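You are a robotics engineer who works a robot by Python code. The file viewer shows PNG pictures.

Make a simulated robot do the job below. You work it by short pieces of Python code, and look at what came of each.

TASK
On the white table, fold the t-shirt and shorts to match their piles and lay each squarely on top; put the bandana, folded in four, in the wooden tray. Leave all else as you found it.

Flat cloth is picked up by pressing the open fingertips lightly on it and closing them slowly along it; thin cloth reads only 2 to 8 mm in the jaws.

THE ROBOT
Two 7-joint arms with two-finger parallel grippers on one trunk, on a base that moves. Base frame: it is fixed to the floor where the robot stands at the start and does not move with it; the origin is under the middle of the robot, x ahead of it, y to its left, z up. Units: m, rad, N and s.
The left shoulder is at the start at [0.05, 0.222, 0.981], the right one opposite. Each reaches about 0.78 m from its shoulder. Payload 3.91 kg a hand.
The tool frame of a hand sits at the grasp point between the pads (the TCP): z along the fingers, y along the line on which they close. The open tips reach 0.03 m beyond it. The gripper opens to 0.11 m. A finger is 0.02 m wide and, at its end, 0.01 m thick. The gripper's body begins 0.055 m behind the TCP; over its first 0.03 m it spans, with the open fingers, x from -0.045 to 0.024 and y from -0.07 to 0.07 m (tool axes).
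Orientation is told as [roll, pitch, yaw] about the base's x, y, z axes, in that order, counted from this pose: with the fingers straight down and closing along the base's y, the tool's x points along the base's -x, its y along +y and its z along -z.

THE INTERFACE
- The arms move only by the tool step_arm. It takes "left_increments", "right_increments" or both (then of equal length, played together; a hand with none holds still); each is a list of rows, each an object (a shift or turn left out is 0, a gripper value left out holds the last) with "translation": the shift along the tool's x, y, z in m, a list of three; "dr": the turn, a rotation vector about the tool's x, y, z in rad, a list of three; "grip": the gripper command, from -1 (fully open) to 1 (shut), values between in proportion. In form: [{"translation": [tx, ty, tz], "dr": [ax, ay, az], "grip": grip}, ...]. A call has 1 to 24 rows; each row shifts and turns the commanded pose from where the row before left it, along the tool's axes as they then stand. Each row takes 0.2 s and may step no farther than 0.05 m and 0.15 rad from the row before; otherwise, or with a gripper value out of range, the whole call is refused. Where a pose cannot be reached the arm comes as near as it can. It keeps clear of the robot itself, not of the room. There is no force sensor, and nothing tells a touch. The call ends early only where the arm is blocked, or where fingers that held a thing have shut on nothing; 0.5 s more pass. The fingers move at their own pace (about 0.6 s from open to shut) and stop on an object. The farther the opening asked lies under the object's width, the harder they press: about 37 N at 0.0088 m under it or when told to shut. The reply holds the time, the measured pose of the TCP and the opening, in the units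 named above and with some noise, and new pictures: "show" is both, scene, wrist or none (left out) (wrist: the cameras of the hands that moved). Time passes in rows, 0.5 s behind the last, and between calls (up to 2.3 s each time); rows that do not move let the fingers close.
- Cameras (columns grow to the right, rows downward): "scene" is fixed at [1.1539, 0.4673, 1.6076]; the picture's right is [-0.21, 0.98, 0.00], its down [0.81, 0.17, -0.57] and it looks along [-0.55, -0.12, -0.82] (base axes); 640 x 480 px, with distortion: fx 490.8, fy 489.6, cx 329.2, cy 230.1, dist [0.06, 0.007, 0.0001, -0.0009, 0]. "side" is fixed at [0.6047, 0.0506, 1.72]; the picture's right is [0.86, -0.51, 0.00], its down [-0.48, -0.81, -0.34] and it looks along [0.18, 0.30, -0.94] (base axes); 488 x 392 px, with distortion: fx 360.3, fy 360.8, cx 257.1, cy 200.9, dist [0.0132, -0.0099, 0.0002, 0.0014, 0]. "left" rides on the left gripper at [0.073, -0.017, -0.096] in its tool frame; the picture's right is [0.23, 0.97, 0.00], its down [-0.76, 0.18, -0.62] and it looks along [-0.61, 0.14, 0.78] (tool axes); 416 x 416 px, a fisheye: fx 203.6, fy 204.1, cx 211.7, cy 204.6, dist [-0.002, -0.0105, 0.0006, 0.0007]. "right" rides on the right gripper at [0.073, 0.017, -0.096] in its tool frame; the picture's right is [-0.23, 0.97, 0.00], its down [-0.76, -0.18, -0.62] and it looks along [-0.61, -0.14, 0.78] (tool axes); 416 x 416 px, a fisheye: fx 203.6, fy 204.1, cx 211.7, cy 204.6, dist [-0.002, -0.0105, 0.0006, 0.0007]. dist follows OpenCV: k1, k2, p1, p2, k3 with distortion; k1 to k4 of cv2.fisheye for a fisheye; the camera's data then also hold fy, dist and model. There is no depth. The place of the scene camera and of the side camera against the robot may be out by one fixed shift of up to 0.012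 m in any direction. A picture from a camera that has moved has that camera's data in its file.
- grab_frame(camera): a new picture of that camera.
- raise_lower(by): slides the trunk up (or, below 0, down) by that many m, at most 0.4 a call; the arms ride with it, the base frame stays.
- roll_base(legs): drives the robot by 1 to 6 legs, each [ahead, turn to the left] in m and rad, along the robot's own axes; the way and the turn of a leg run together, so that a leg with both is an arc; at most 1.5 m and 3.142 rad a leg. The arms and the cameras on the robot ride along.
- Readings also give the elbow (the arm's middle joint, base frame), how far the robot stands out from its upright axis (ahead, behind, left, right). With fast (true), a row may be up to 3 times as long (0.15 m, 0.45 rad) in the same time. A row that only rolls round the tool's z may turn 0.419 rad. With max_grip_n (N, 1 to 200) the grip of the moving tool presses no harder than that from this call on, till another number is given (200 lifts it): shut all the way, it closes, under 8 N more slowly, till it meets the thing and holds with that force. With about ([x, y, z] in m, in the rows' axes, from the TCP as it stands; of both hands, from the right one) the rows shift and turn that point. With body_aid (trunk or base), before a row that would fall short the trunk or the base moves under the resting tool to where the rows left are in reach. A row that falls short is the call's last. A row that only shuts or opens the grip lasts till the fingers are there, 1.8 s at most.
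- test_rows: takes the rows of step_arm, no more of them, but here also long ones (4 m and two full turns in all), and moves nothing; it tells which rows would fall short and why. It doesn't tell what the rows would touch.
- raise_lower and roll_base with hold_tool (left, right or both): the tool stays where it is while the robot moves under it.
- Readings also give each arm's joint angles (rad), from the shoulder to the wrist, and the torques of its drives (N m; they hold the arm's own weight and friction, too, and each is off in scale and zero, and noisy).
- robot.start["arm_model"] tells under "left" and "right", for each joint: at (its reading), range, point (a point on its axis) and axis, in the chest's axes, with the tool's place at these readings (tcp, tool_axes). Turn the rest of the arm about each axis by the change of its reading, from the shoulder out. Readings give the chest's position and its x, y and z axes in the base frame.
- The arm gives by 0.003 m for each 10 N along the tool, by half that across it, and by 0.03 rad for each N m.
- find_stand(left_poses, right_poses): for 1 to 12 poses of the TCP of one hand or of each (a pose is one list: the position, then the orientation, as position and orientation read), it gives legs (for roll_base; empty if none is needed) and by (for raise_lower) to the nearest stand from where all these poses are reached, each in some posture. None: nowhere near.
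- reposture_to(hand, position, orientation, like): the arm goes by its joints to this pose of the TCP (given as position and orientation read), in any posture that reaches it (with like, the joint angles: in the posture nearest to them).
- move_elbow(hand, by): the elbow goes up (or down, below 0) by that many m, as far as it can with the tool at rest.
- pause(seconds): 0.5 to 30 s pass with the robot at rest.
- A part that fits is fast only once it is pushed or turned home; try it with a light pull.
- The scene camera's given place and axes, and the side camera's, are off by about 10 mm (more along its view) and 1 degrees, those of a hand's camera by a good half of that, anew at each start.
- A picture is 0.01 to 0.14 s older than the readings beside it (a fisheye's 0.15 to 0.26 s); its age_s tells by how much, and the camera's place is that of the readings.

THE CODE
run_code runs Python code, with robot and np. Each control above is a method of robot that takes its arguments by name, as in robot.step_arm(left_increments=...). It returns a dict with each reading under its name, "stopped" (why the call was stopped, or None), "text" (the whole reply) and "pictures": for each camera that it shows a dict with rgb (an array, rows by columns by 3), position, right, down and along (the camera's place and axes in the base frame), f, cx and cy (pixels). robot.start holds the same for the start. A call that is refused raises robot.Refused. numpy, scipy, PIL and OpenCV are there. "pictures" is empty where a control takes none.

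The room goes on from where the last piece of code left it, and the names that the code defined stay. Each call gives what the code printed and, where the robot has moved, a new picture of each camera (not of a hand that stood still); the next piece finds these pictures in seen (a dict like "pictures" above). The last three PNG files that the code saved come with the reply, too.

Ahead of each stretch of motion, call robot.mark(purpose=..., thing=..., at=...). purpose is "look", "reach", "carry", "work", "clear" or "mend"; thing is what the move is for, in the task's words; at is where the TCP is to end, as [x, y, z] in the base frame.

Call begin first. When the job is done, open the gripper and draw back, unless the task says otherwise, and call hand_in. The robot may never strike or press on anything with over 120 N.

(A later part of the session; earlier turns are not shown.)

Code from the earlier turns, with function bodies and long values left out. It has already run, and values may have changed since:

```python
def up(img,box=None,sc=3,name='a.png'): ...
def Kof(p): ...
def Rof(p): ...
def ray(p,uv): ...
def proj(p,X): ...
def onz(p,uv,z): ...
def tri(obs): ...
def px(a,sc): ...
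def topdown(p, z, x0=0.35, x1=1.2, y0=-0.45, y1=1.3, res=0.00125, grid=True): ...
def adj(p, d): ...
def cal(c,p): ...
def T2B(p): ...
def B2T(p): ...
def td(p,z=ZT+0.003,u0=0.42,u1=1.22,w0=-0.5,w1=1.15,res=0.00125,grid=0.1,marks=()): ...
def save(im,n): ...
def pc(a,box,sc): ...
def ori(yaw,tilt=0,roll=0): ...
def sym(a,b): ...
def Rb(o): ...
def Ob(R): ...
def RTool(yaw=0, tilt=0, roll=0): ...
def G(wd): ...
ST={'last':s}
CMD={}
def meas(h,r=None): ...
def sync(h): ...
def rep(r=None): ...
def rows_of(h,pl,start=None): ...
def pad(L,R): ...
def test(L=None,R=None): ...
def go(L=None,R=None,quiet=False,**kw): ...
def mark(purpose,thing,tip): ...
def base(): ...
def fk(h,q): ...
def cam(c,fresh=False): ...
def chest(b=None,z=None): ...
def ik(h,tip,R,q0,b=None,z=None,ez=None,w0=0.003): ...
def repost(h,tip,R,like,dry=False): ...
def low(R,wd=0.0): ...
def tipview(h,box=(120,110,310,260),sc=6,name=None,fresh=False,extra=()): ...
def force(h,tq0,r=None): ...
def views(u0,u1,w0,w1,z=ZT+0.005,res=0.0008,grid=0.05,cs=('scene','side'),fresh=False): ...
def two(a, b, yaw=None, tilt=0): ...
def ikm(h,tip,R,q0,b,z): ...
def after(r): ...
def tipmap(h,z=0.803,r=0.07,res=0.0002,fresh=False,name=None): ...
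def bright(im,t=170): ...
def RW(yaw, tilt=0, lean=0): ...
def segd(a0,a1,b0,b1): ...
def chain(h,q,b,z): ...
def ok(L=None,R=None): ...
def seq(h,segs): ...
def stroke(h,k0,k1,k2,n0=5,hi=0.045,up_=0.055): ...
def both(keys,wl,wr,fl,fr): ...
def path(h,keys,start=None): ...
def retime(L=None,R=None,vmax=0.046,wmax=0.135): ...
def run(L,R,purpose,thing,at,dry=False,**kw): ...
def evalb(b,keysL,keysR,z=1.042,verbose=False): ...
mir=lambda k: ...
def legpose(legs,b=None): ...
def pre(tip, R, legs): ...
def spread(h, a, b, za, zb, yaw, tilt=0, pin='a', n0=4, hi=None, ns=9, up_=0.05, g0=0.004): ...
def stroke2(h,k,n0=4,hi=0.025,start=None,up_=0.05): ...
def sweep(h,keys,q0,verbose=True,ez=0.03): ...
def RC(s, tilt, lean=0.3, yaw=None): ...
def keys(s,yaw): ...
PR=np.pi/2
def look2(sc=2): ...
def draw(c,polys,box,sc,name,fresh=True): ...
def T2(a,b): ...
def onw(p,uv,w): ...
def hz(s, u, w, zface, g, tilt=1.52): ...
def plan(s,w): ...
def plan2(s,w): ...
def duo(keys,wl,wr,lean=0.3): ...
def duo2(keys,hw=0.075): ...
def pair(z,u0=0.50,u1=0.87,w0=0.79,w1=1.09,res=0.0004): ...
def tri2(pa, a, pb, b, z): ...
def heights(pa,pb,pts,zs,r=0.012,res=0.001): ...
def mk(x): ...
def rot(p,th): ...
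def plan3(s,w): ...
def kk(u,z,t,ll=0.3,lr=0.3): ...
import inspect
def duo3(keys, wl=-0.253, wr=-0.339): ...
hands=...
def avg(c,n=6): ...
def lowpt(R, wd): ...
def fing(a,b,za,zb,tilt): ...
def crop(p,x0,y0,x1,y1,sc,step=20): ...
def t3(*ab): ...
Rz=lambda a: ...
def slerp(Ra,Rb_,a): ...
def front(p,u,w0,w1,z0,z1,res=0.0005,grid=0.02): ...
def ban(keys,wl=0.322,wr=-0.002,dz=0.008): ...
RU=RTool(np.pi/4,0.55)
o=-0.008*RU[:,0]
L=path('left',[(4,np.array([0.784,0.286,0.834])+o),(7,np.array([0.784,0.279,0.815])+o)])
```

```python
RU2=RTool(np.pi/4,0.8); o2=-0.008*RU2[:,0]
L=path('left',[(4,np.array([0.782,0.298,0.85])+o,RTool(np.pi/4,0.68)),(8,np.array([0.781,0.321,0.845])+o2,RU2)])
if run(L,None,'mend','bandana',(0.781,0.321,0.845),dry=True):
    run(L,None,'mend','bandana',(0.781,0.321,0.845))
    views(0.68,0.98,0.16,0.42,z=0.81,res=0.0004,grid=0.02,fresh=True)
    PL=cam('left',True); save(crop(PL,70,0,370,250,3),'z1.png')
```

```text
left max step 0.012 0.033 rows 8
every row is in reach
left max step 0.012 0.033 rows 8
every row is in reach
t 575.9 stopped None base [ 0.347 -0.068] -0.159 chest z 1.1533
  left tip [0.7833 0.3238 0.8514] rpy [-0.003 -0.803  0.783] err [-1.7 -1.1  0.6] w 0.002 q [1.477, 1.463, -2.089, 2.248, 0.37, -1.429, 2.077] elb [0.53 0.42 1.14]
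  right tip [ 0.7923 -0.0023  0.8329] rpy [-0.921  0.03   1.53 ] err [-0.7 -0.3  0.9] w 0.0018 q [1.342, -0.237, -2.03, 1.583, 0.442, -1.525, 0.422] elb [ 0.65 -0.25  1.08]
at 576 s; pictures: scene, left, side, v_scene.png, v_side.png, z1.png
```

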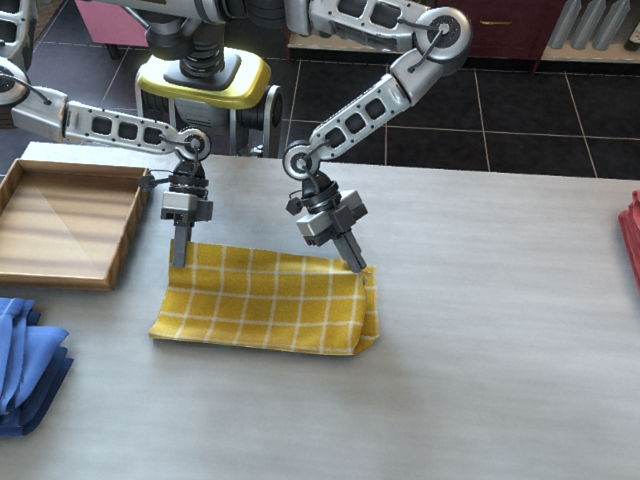

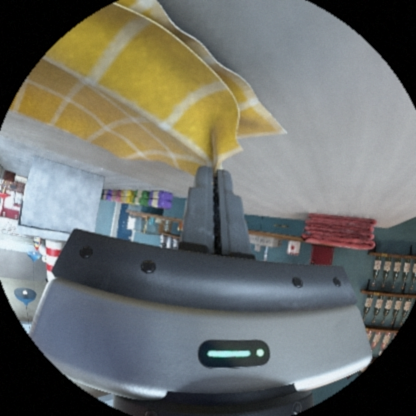

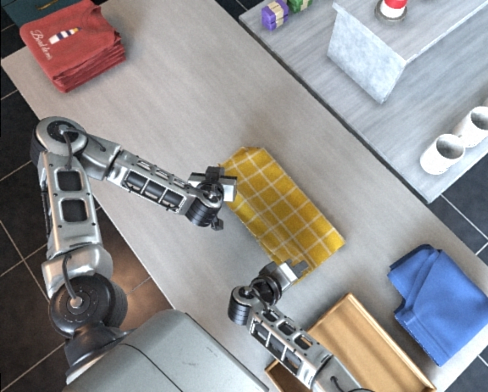

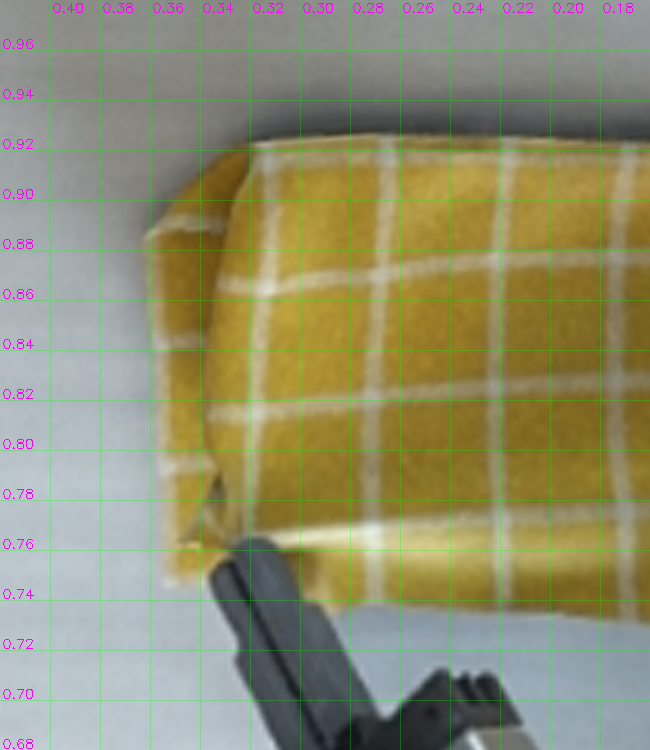

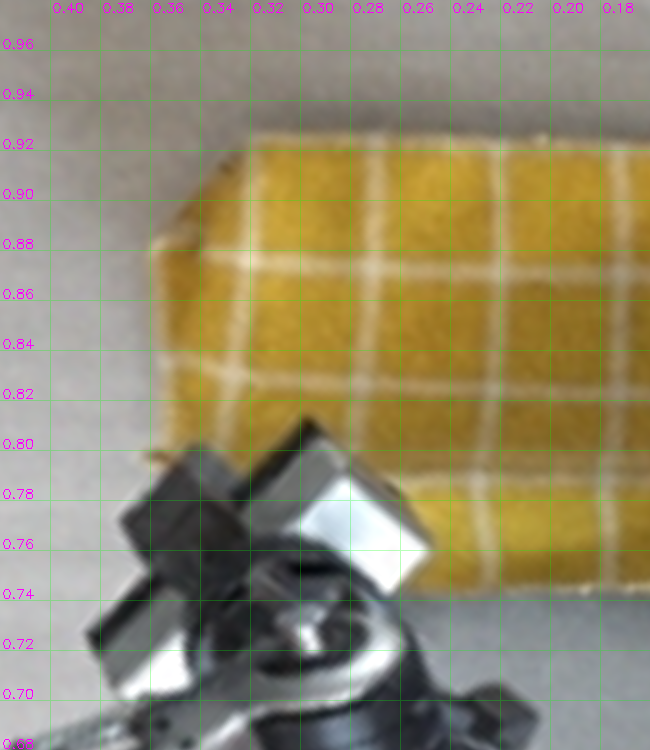

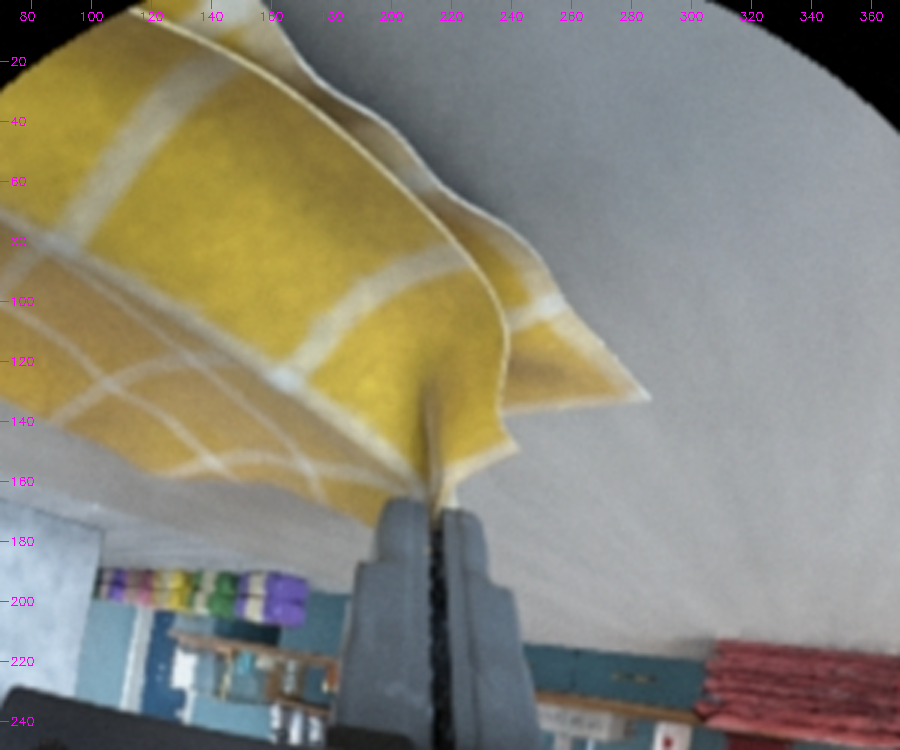

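```python
pl=np.array([0.783,0.318,0.84])+o2; yl=RU2[:,1]
L=seq('left',[[(2,pl)],[(3,pl+yl*0.006,RU2,0.03)],[(1,None),(7,pl+np.array([-0.035,-0.02,0.08]),RTool(0.5,0.55),0.03)]])
Rr_=RC(-1,0.92,-0.05,PR); pr=np.array([0.789,-0.002,0.818]); yr=Rr_[:,1]*np.sign(Rr_[2,1]); pr1=pr+yr*0.012
R=seq('right',[[(2,pr)],[(3,pr1,Rr_,0.028)],[(4,pr1+[-0.052,0,0.014]),(8,pr1+[-0.075,-0.01,0.085],RC(-1,0.7,-0.05,PR))]])
if run(L,R,'clear','bandana',L[-1][0],dry=True):
    run(L,R,'clear','bandana',L[-1][0])
    views(0.68,0.98,-0.08,0.42,z=0.805,res=0.0005,grid=0.02,fresh=True)
    hands(2)
```

```text
left max step 0.02 0.063 rows 13
right max step 0.024 0.055 rows 13
every row is in reach
left max step 0.02 0.063 rows 13
right max step 0.024 0.055 rows 13
every row is in reach
t 579.1 stopped None base [ 0.347 -0.068] -0.159 chest z 1.153
  left tip [0.7501 0.3013 0.9264] rpy [-0.007 -0.55   0.5  ] err [-1.8 -0.6  0.7] w 0.0302 q [1.724, 1.794, -1.881, 2.424, 0.888, -1.358, 1.381] elb [0.44 0.44 1.14]
  right tip [ 0.7199 -0.0124  0.9138] rpy [-0.705  0.038  1.537] err [-1.4 -0.4  1.2] w 0.0279 q [1.415, -0.155, -1.723, 1.902, 0.733, -1.784, 0.314] elb [ 0.66 -0.28  1.1 ]
at 579 s; pictures: scene, right, left, side, v_scene.png, v_side.png, hands.png
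```

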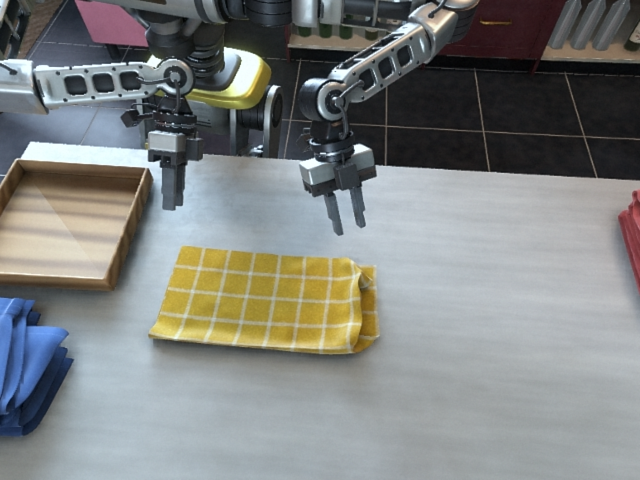

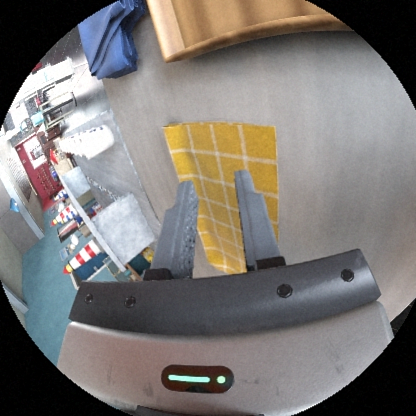

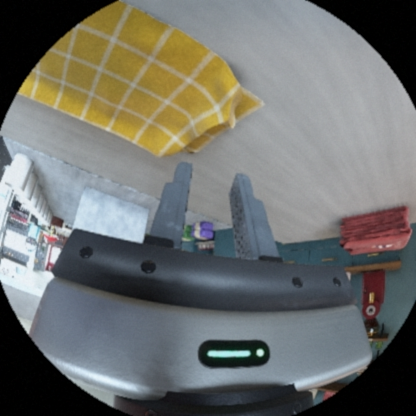

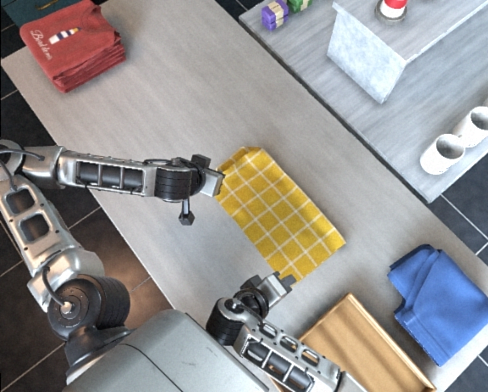

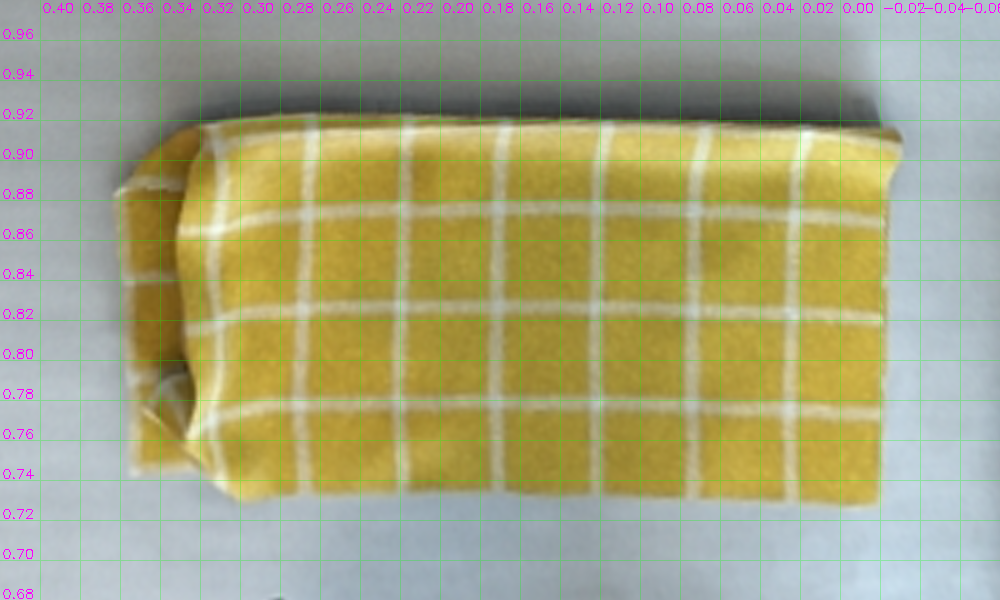

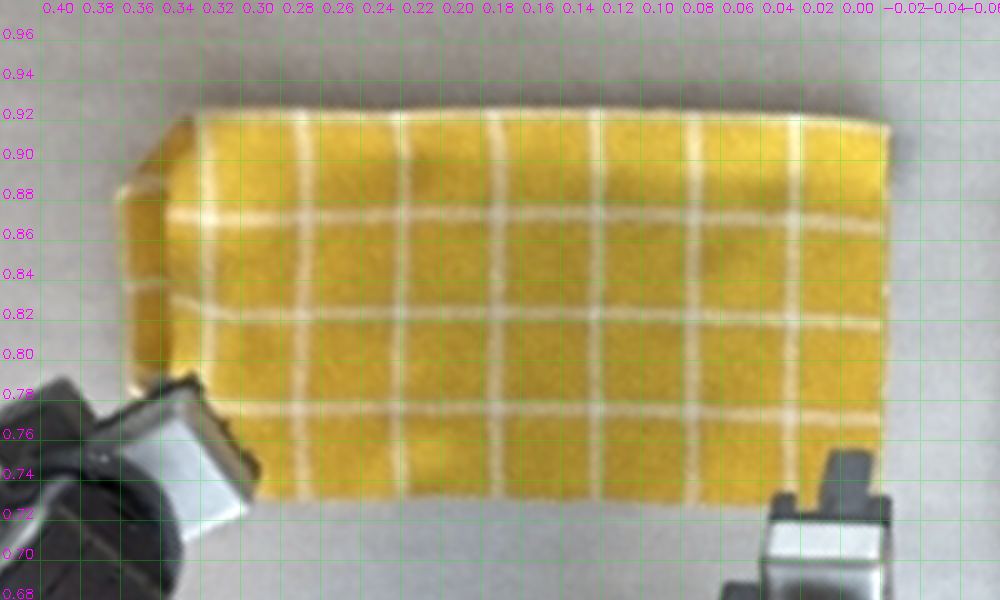

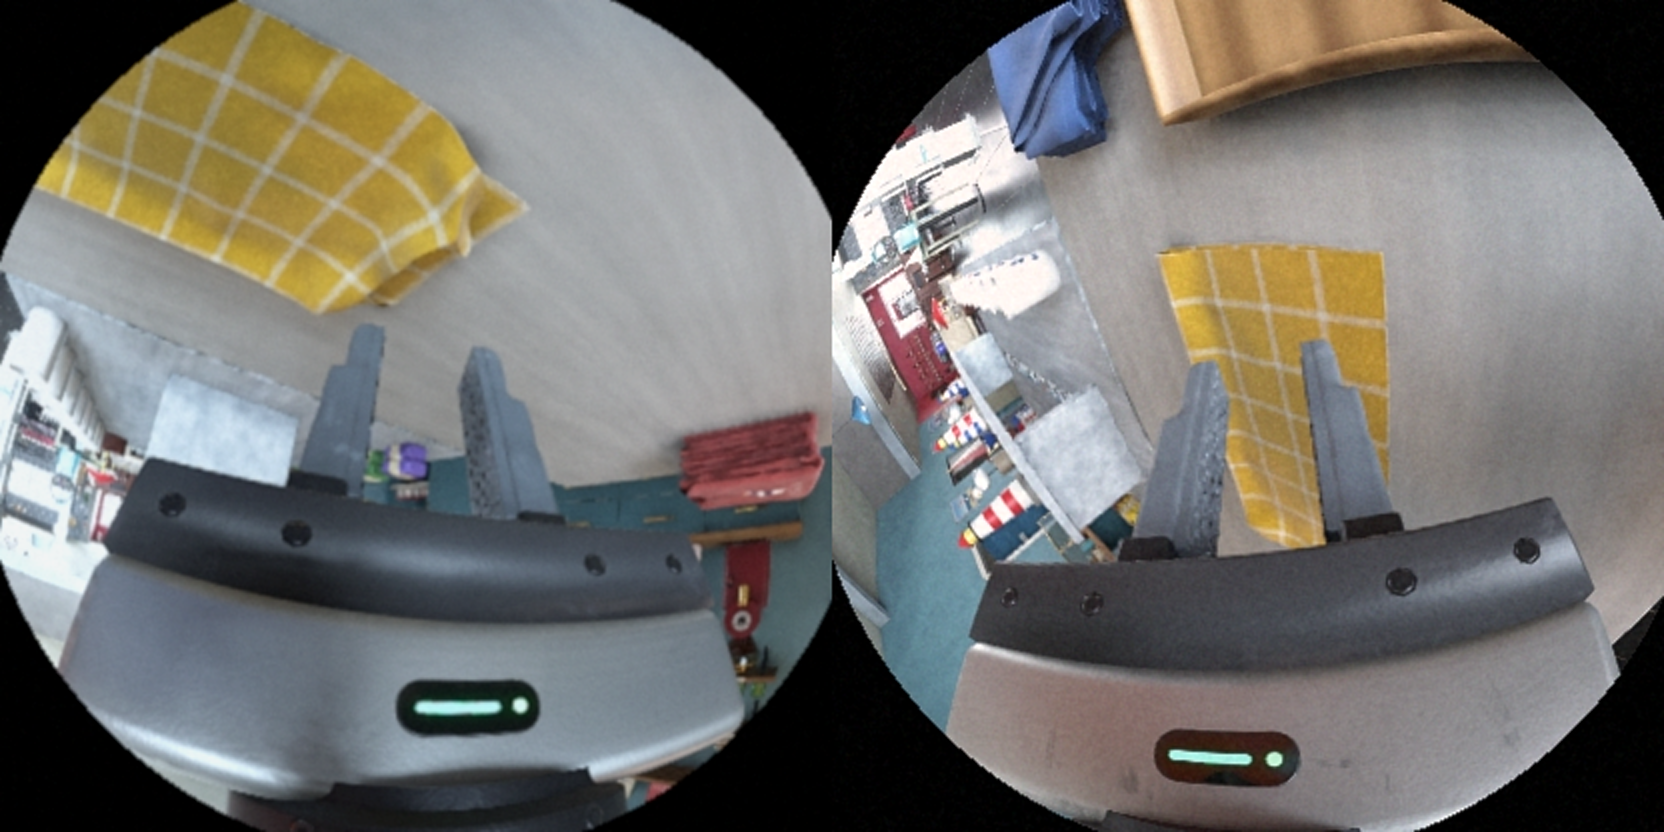

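```python
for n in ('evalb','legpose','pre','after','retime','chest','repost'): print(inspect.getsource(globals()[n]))
save(np.hstack([bright(td(p,z=0.803,u0=0.70,u1=0.96,w0=-0.07,w1=0.10,res=0.0003,grid=0.02)) for p in (avg('right',3),avg('scene',3),avg('side',3))]),'pair.png')
print(ST['last']['text'][:1500])
```

```text
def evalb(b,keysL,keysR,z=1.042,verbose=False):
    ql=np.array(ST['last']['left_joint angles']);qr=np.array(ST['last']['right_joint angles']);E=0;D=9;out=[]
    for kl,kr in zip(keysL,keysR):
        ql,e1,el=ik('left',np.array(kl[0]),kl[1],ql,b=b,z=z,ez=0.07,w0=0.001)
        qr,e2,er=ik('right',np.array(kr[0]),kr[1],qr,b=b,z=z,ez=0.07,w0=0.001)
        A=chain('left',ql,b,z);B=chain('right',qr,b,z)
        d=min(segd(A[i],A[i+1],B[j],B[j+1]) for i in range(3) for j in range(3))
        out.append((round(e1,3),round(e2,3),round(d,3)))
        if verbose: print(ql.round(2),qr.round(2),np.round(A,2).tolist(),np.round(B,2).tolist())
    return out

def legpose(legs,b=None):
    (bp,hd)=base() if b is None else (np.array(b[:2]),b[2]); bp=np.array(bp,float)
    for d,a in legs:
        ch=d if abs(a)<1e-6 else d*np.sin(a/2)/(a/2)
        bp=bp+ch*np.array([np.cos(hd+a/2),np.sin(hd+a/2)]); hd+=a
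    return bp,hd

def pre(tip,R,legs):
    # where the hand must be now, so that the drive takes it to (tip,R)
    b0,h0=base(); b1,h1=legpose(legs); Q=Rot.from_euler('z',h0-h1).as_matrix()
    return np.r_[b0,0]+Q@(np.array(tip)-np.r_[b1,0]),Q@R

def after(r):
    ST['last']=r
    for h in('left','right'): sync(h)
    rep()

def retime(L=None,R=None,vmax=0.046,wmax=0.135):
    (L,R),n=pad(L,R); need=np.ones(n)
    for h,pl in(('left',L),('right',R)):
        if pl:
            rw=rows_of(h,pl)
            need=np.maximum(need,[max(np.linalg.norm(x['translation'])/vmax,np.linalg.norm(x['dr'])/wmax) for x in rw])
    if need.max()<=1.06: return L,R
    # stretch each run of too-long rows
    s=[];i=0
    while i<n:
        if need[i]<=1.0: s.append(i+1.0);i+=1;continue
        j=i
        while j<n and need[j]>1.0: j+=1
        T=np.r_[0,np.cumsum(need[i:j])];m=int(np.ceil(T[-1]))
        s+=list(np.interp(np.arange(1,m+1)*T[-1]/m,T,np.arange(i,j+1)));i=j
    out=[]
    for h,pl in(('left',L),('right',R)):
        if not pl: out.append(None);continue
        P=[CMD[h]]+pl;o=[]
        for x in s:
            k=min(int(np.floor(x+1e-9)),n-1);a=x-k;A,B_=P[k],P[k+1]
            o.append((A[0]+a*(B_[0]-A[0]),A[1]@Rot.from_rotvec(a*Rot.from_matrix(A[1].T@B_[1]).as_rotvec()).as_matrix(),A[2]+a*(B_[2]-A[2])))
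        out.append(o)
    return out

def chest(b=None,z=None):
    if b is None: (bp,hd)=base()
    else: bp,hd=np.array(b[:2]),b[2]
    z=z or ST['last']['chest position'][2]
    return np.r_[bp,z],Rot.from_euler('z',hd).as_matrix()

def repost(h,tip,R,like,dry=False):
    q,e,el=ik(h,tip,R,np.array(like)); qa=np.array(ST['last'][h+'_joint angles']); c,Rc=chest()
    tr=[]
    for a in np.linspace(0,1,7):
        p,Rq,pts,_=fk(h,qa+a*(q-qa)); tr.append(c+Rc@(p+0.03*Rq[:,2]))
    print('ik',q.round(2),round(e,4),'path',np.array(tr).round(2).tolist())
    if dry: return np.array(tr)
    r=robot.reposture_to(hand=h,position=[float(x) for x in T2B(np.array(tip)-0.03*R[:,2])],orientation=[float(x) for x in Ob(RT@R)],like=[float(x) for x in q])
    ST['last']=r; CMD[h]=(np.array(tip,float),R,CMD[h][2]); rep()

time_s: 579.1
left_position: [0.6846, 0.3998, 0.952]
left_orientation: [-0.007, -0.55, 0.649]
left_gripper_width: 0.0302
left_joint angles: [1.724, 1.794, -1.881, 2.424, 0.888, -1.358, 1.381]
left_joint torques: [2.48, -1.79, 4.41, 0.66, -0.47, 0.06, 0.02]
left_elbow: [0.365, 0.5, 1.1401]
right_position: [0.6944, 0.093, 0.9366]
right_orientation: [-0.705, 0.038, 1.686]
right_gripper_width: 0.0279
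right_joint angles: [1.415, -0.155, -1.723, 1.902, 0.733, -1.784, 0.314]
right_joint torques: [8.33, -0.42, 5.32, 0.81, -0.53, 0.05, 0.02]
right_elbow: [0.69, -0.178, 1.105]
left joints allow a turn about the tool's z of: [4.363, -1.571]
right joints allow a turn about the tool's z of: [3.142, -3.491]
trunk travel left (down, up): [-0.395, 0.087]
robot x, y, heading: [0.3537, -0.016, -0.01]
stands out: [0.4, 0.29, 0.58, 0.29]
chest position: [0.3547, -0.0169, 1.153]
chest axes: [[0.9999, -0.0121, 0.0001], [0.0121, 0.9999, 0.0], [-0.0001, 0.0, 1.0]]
at 579 s; pictures: pair.png
```

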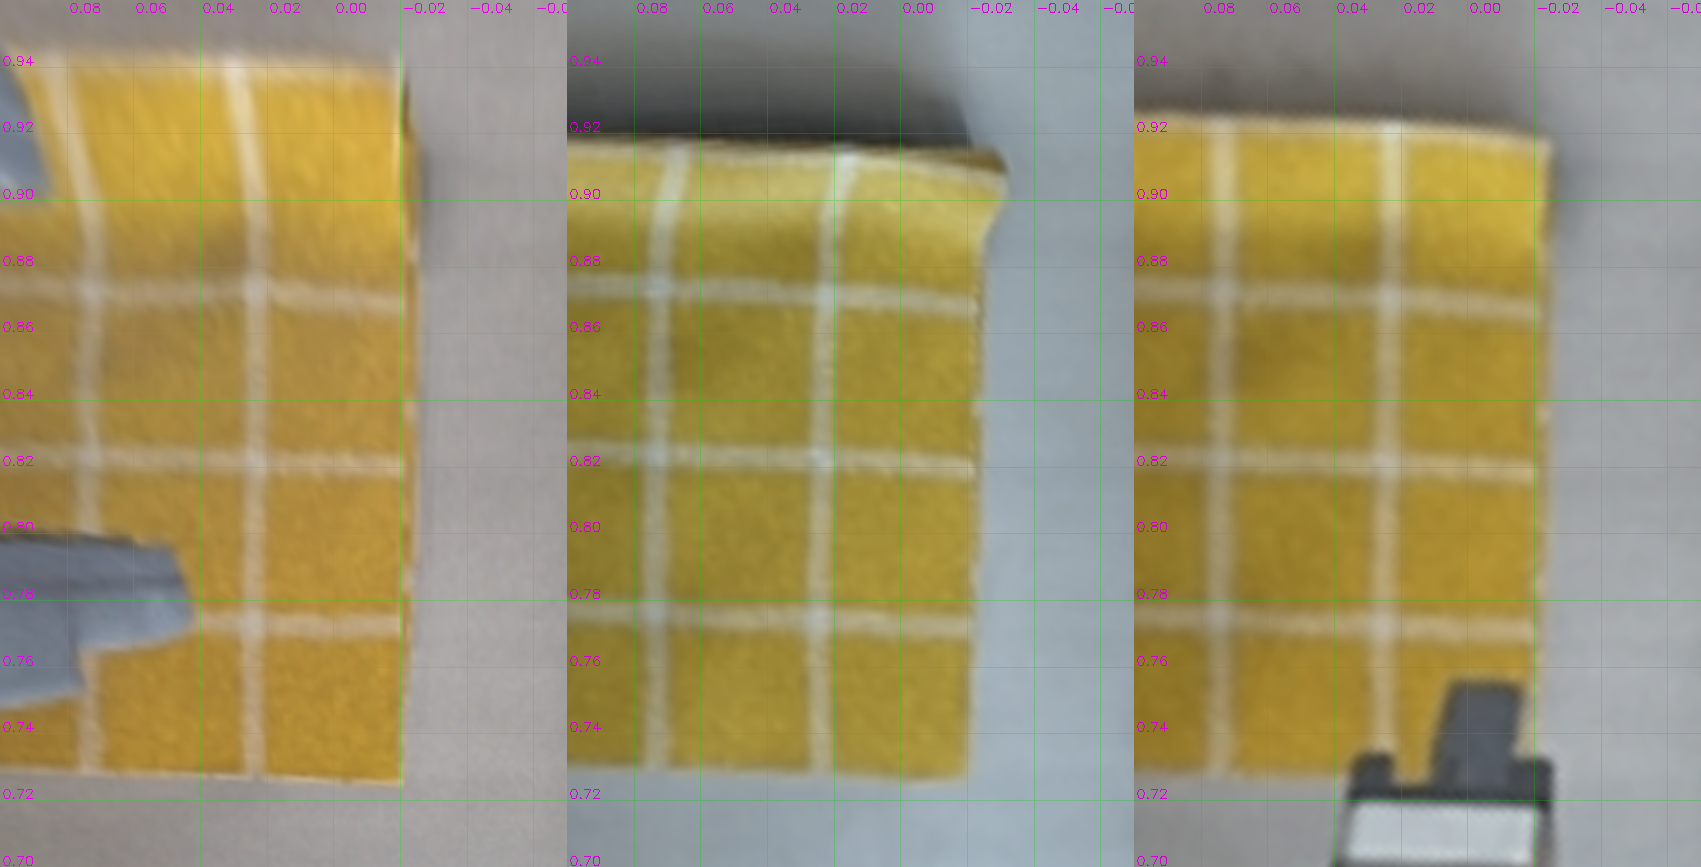

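```python
def seqik(b,z,KL,KR,ql,qr,verbose=True):
    ql=np.array(ql);qr=np.array(qr)
    for kl,kr in zip(KL,KR):
        ql,e1,el=ik('left',np.array(kl[0]),kl[1],ql,b=b,z=z,ez=0.07,w0=0.001)
        qr,e2,er=ik('right',np.array(kr[0]),kr[1],qr,b=b,z=z,ez=0.07,w0=0.001)
        A=chain('left',ql,b,z);B=chain('right',qr,b,z)
        d=min(segd(A[i],A[i+1],B[j],B[j+1]) for i in range(3) for j in range(3))
        if verbose: print(np.round(kl[0],2),round(e1,3),round(e2,3),'d',round(d,3),ql.round(1),qr.round(1))
    return ql,qr
ql0=[1.7,0.5,-1.7,1.5,1.3,-1.3,-2.0]; qr0=[1.4,-0.1,-1.7,1.8,0.8,-1.7,-1.2]
b0=(0.347,-0.068,-0.159)
KL=[((0.89,0.0,0.805),RW(-np.pi,0.3)),((0.89,0.1,1.0),RW(-np.pi,0.35)),((0.89,0.05,1.19),RW(-np.pi,0.45))]
KR=[((0.755,0.0,0.805),RW(0,0.45)),((0.755,0.1,1.0),RW(0,0.5)),((0.755,0.05,1.19),RW(0,0.55))]
print('pick'); ql,qr=seqik(b0,1.153,KL,KR,ql0,qr0)
for b in ((0.347,-0.068,-0.6),(0.347,-0.068,-0.8),(0.27,-0.05,-0.55),(0.25,-0.03,-0.7)):
    print(b)
    ks=[(-0.33,1.19,0.5),(-0.33,1.14,0.5),(-0.24,1.06,0.45),(-0.17,0.97,0.4),(-0.25,0.9,0.35),(-0.325,0.812,0.3)]
    seqik(b,1.153,[((0.762,w,z),RW(-np.pi,t-0.1)) for w,z,t in ks],[((0.627,w,z),RW(0,t+0.05)) for w,z,t in ks],ql,qr)
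```

```text
pick
[0.89 0.   0.8 ] 0.0 0.0 d 0.133 [ 1.9  0.3 -2.5  1.6  1.5 -0.7 -1.7] [ 1.8 -0.4 -2.3  1.6  1.3 -0.9  2. ]
[0.89 0.1  1.  ] 0.0 0.018 d 0.132 [ 2.   0.9 -1.9  1.8  1.5 -1.3 -2.1] [ 1.8 -0.4 -1.6  1.4  1.2 -1.5  1.6]
[0.89 0.05 1.19] 0.0 0.0 d 0.108 [ 1.8  0.6 -1.1  1.6  1.4 -1.9 -2.1] [ 1.9 -0.4 -1.1  1.3  1.2 -2.   1.4]
(0.347, -0.068, -0.6)
[ 0.76 -0.33  1.19] 0.0 0.0 d 0.129 [ 2.   0.1 -1.4  1.2  1.5 -2.  -1.5] [ 1.8  0.6 -0.9  2.   1.6 -1.8  0.9]
[ 0.76 -0.33  1.14] 0.0 0.0 d 0.129 [ 1.9  0.1 -1.3  1.3  1.4 -2.  -1.4] [ 1.8  0.7 -1.1  2.2  1.6 -1.6  1. ]
[ 0.76 -0.24  1.06] 0.0 0.0 d 0.131 [ 1.8  0.4 -1.5  1.8  1.5 -1.9 -1.2] [ 1.8  0.4 -1.4  2.3  1.4 -1.5  1.3]
[ 0.76 -0.17  0.97] 0.0 0.0 d 0.133 [ 1.9  0.7 -1.8  2.1  1.5 -1.5 -1.1] [ 1.8  0.1 -1.7  2.2  1.3 -1.4  1.6]
[ 0.76 -0.25  0.9 ] 0.0 0.0 d 0.135 [ 1.8  0.4 -2.   1.8  1.5 -1.3 -1.1] [ 1.8  0.3 -2.   2.3  1.1 -1.1  1.5]
[ 0.76 -0.32  0.81] 0.0 0.0 d 0.137 [ 1.8 -0.1 -2.4  1.4  1.9 -0.9 -1.3] [ 1.9  0.3 -2.4  2.1  0.9 -0.7  1.5]
(0.347, -0.068, -0.8)
[ 0.76 -0.33  1.19] 0.0 0.0 d 0.129 [ 2.1  0.3 -1.5  1.4  1.7 -2.  -1.3] [ 1.8  0.3 -1.   1.9  1.6 -1.7  0.8]
[ 0.76 -0.33  1.14] 0.0 0.0 d 0.129 [ 2.   0.4 -1.5  1.5  1.6 -2.  -1.2] [ 1.8  0.4 -1.2  2.   1.6 -1.6  0.8]
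[ 0.76 -0.24  1.06] 0.0 0.0 d 0.131 [ 1.9  0.7 -1.5  2.   1.6 -1.9 -1.1] [ 1.8  0.2 -1.4  2.1  1.4 -1.5  1.2]
[ 0.76 -0.17  0.97] 0.0 0.0 d 0.133 [ 2.   0.9 -1.9  2.3  1.5 -1.6 -1. ] [ 1.8 -0.1 -1.6  2.1  1.3 -1.3  1.5]
[ 0.76 -0.25  0.9 ] 0.0 0.0 d 0.135 [ 1.9  0.6 -2.1  2.   1.5 -1.3 -1. ] [ 1.8  0.1 -2.   2.1  1.2 -1.   1.3]
[ 0.76 -0.32  0.81] 0.0 0.0 d 0.137 [ 1.9  0.2 -2.4  1.6  1.7 -0.9 -1. ] [ 1.9  0.1 -2.3  2.   1.1 -0.6  1.3]
(0.27, -0.05, -0.55)
[ 0.76 -0.33  1.19] 0.0 0.0 d 0.129 [ 1.9 -0.1 -1.1  0.7  1.1 -2.  -1.9] [ 1.8  0.5 -1.   1.8  1.5 -1.7  0.8]
[ 0.76 -0.33  1.14] 0.0 0.0 d 0.129 [ 1.8 -0.1 -1.2  0.9  1.1 -2.  -1.8] [ 1.8  0.6 -1.2  1.9  1.5 -1.5  0.8]
[ 0.76 -0.24  1.06] 0.0 0.0 d 0.131 [ 1.8  0.4 -1.5  1.5  1.4 -1.8 -1.5] [ 1.8  0.4 -1.5  2.   1.4 -1.4  1.1]
[ 0.76 -0.17  0.97] 0.0 0.0 d 0.133 [ 1.9  0.6 -1.8  1.8  1.5 -1.5 -1.4] [ 1.8  0.1 -1.7  2.   1.3 -1.3  1.4]
[ 0.76 -0.25  0.9 ] 0.0 0.0 d 0.135 [ 1.8  0.3 -2.1  1.5  1.6 -1.2 -1.4] [ 1.8  0.3 -2.   2.   1.2 -1.   1.3]
[ 0.76 -0.32  0.81] 0.0 0.0 d 0.137 [ 1.7 -0.2 -2.5  0.9  2.2 -0.9 -1.7] [ 1.9  0.3 -2.4  1.9  1.2 -0.6  1.2]
(0.25, -0.03, -0.7)
[ 0.76 -0.33  1.19] 0.0 0.0 d 0.129 [ 1.9  0.  -1.2  0.8  1.1 -2.  -1.8] [ 1.8  0.3 -1.1  1.6  1.5 -1.7  0.6]
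[ 0.76 -0.33  1.14] 0.0 0.0 d 0.129 [ 1.8  0.1 -1.2  1.   1.1 -2.  -1.7] [ 1.8  0.4 -1.3  1.7  1.5 -1.5  0.6]
[ 0.76 -0.24  1.06] 0.0 0.0 d 0.131 [ 1.8  0.5 -1.6  1.6  1.4 -1.8 -1.5] [ 1.8  0.2 -1.5  1.8  1.4 -1.4  0.9]
[ 0.76 -0.17  0.97] 0.0 0.0 d 0.133 [ 1.9  0.8 -1.9  1.8  1.5 -1.5 -1.4] [ 1.8  0.  -1.7  1.8  1.4 -1.2  1.2]
[ 0.76 -0.25  0.9 ] 0.0 0.0 d 0.135 [ 1.9  0.4 -2.1  1.5  1.6 -1.2 -1.4] [ 1.8  0.1 -2.   1.8  1.4 -0.9  1.1]
[ 0.76 -0.32  0.81] 0.0 0.0 d 0.137 [ 1.7 -0.  -2.5  1.   2.1 -0.9 -1.7] [ 1.8  0.  -2.4  1.6  1.6 -0.5  0.9]
at 579 s; pictures: none, as the robot has not moved
```

```python
RLp=RW(-np.pi,0.3); RRp=RW(0,0.45)
def lowoff(R): return 0.009*R[:,0]*(-np.sign(R[2,0]))
gl=np.array([0.891,0.0045,0.7998])-lowoff(RLp); gr=np.array([0.757,0.0045,0.7998])-lowoff(RRp); print(gl,gr)
L=path('left',[(9,(0.83,0.22,0.94),RW(-0.7,0.45)),(18,(0.885,0.10,0.92),RW(-1.92,0.38)),(27,gl+[0,0.003,0.05],RLp,0.025),(29,gl+[0,0,0.03])])
R=path('right',[(14,gr+[-0.012,-0.01,0.07],RW(0.2,0.5)),(29,gr+[0,0,0.03],RRp,0.025)])
if run(L,R,'reach','bandana',(gl+gr)/2,dry=True):
    run(L,R,'reach','bandana',(gl+gr)/2)
    save(np.hstack([bright(td(p,z=0.803,u0=0.70,u1=0.96,w0=-0.07,w1=0.10,res=0.0003,grid=0.02)) for p in (avg('right',2),avg('left',2))]),'pair.png')
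```

```text
[0.89959803 0.0045     0.80245968] [0.76510402 0.0045     0.80371469]
left max step 0.016 0.136 rows 29
right max step 0.004 0.098 rows 29
every row is in reach
left max step 0.016 0.136 rows 29
right max step 0.004 0.098 rows 29
every row is in reach
t 585.8 stopped None base [ 0.347 -0.068] -0.159 chest z 1.1517
  left tip [0.8988 0.0033 0.8339] rpy [0.    0.304 3.139] err [-0.8 -1.2  1.4] w 0.0242 q [1.606, 0.567, -1.977, 1.602, 1.271, -1.084, -1.822] elb [0.71 0.24 1.15]
  right tip [0.764  0.0041 0.8349] rpy [-0.004 -0.454  0.001] err [-1.1 -0.4  1.2] w 0.0249 q [0.949, -0.143, -1.405, 1.555, 0.485, -1.695, 1.34] elb [ 0.61 -0.27  0.98]
at 586 s; pictures: scene, right, left, side, pair.png
```

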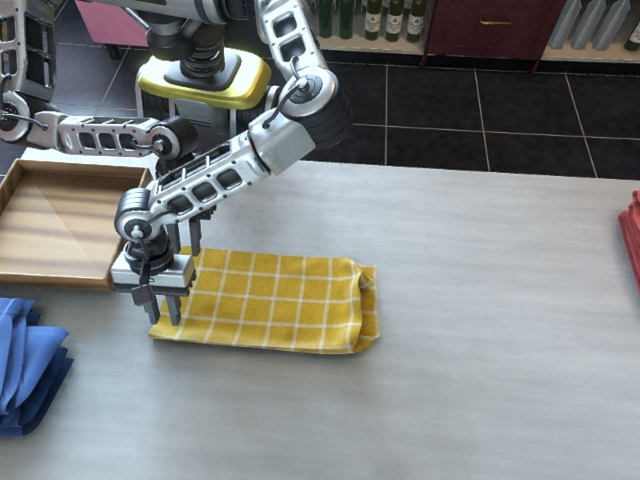

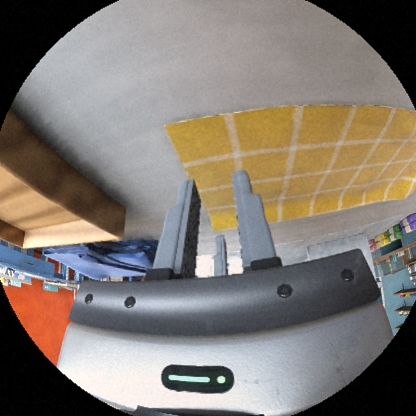

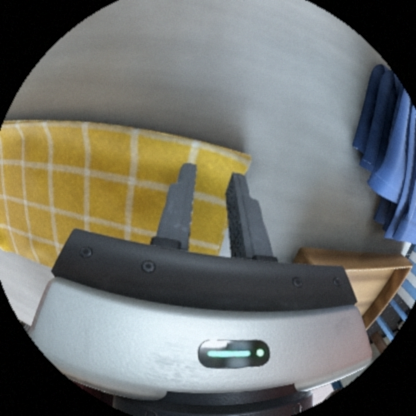

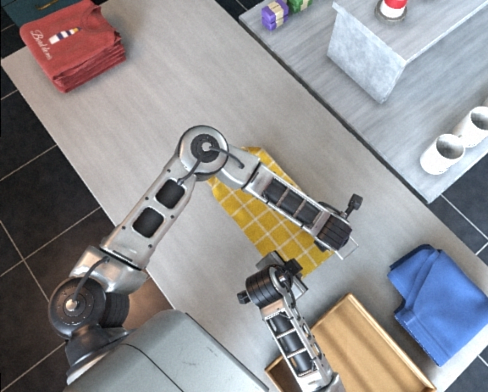

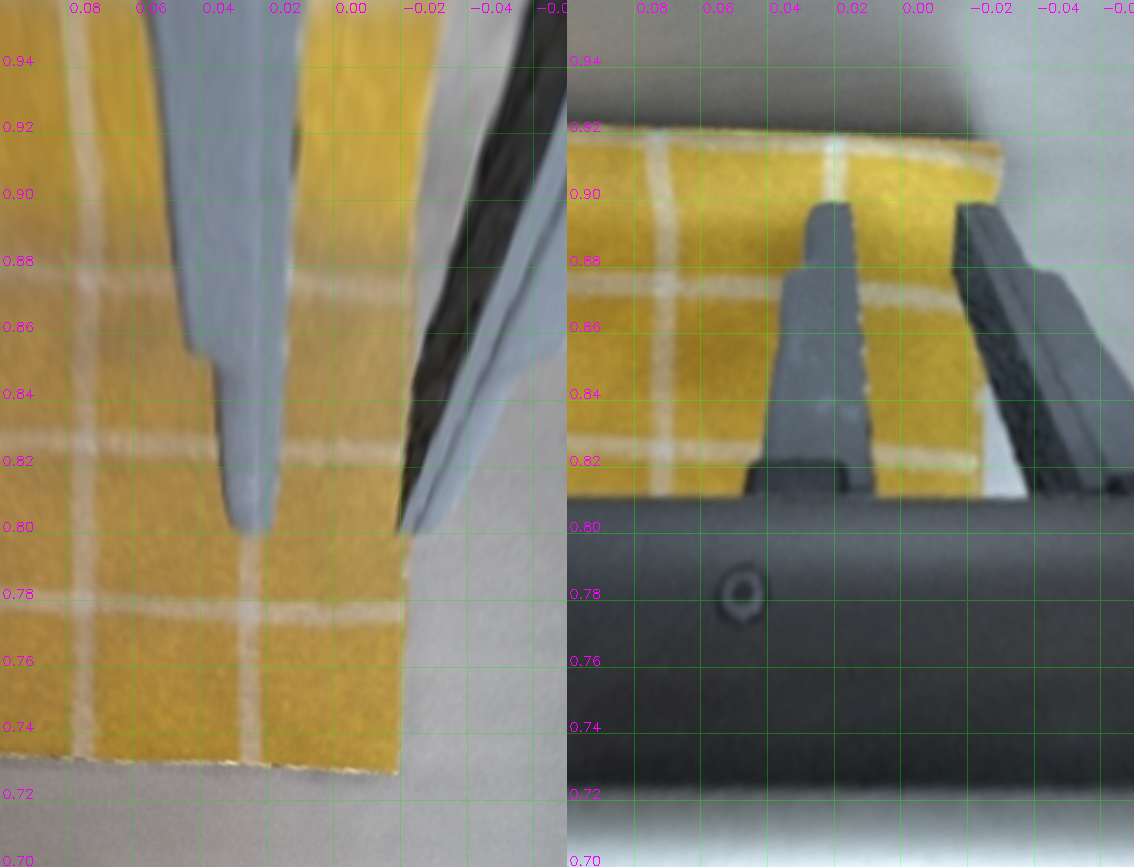

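```python
gl2=gl+[0.001,0,0]; gr2=gr+[0.003,0.0005,0]
L=seq('left',[[(4,gl2)],[(1,None)]]); R=seq('right',[[(4,gr2)],[(1,None)]])
run(L,R,'reach','bandana',(gl2+gr2)/2)
im0=np.hstack([crop(cam('left',True),150,110,280,220,5),crop(cam('right',True),150,110,280,220,5)])
L=seq('left',[[(7,gl2+[0,0.0115,0],None,0.0)],[(1,None)]]); R=seq('right',[[(7,gr2+[0,0.0115,0],None,0.0)],[(1,None)]])
run(L,R,'reach','bandana',(gl2+gr2)/2)
save(np.vstack([im0,np.hstack([crop(cam('left',True),150,110,280,220,5),crop(cam('right',True),150,110,280,220,5)])]),'z1.png')
```

```text
left max step 0.008 0.0 rows 5
right max step 0.008 0.0 rows 5
every row is in reach
t 587.0 stopped None base [ 0.347 -0.068] -0.159 chest z 1.1531
  left tip [0.8994 0.0034 0.8049] rpy [0.    0.306 3.141] err [-1.2 -1.1  2.4] w 0.0242 q [1.541, 0.545, -1.993, 1.553, 1.223, -1.037, -1.808] elb [0.72 0.24 1.14]
  right tip [0.7669 0.0046 0.8064] rpy [-0.003 -0.456 -0.001] err [-1.2 -0.4  2.7] w 0.0249 q [0.92, -0.138, -1.452, 1.496, 0.457, -1.613, 1.347] elb [ 0.6  -0.27  0.98]
left max step 0.002 0.0 rows 8
right max step 0.002 0.0 rows 8
every row is in reach
t 588.7 stopped None base [ 0.347 -0.068] -0.159 chest z 1.1569
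  left tip [0.8994 0.0144 0.8044] rpy [2.000e-03 3.070e-01 3.141e+00] err [-1.2 -1.6  1.9] w 0.0 q [1.543, 0.572, -2.012, 1.566, 1.216, -1.014, -1.815] elb [0.71 0.24 1.14]
  right tip [0.7678 0.0151 0.8064] rpy [-0.004 -0.457 -0.004] err [-0.3 -1.4  2.7] w 0.0 q [0.915, -0.175, -1.457, 1.447, 0.445, -1.599, 1.351] elb [ 0.6  -0.26  0.98]
at 589 s; pictures: scene, right, left, side, z1.png
```

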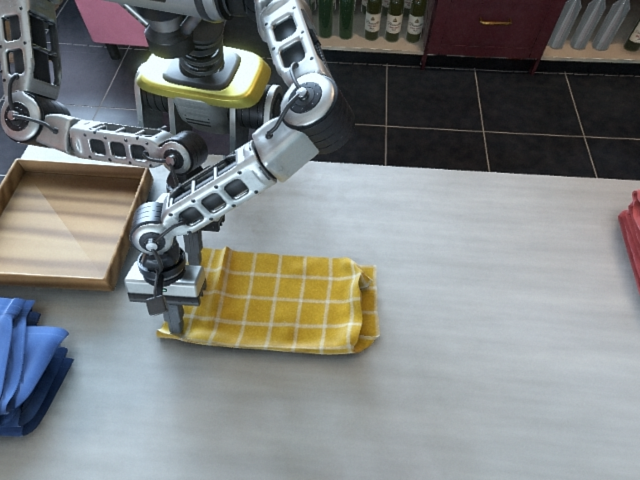

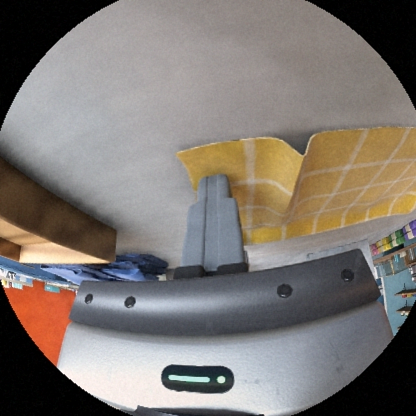

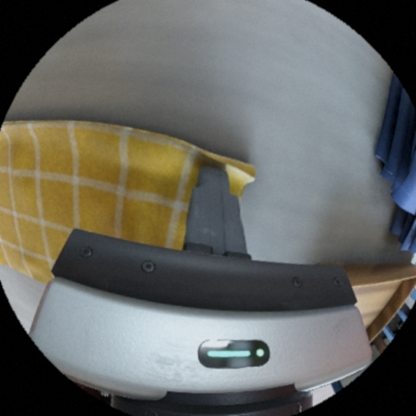

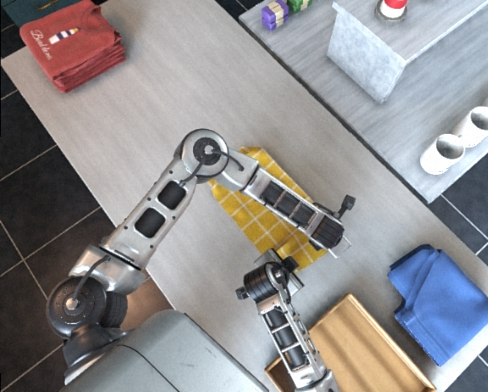

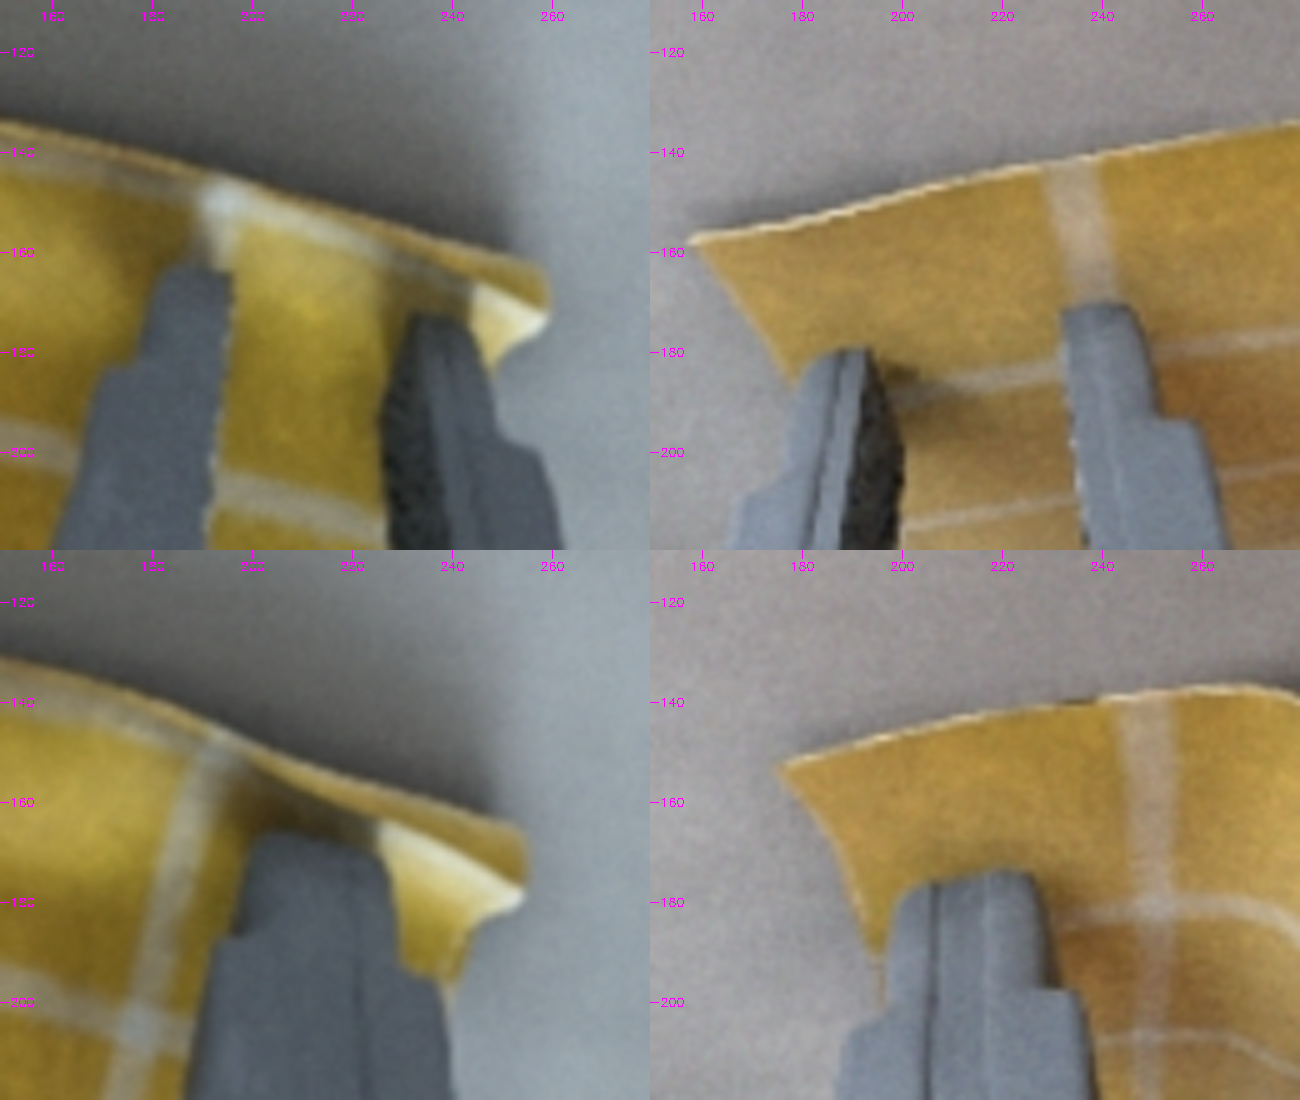

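```python
pl=CMD['left'][0]; pr=CMD['right'][0]
gl3=np.array([0.876,0.0105,0.7992])-lowoff(RLp); gr3=np.array([0.762,0.0105,0.7992])-lowoff(RRp)
L=seq('left',[[(4,pl+[0,-0.011,0])],[(2,pl+[0,-0.011,0.016]),(5,gl3+[0,0,0.02],None,0.04)]])
R=seq('right',[[(4,pr+[0,-0.024,0])],[(2,pr+[0,-0.024,0.016]),(5,gr3+[0,0,0.02],None,0.04)]])
if run(L,R,'mend','bandana',(gl3+gr3)/2,dry=True):
    run(L,R,'mend','bandana',(gl3+gr3)/2)
    save(np.hstack([bright(td(p,z=0.803,u0=0.70,u1=0.96,w0=-0.07,w1=0.12,res=0.0003,grid=0.02)) for p in (avg('right',2),avg('left',2))]),'pair.png')
    save(np.hstack([crop(cam('left',True),110,80,320,250,4),crop(cam('right',True),130,80,340,250,4)]),'z1.png')
```

```text
left max step 0.009 0.0 rows 9
right max step 0.009 0.0 rows 9
every row is in reach
left max step 0.009 0.0 rows 9
right max step 0.009 0.0 rows 9
every row is in reach
t 590.9 stopped None base [ 0.347 -0.068] -0.159 chest z 1.1568
  left tip [0.8835 0.0095 0.8235] rpy [2.000e-03 3.070e-01 3.141e+00] err [-1.1 -1.   1.6] w 0.0396 q [1.581, 0.595, -1.997, 1.662, 1.208, -1.07, -1.763] elb [0.71 0.25 1.15]
  right tip [0.7696 0.0097 0.8241] rpy [ 0.    -0.45  -0.004] err [-0.5 -0.8  1. ] w 0.04 q [0.932, -0.161, -1.417, 1.491, 0.468, -1.644, 1.33] elb [ 0.61 -0.27  0.99]
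at 591 s; pictures: scene, right, left, side, pair.png, z1.png
```

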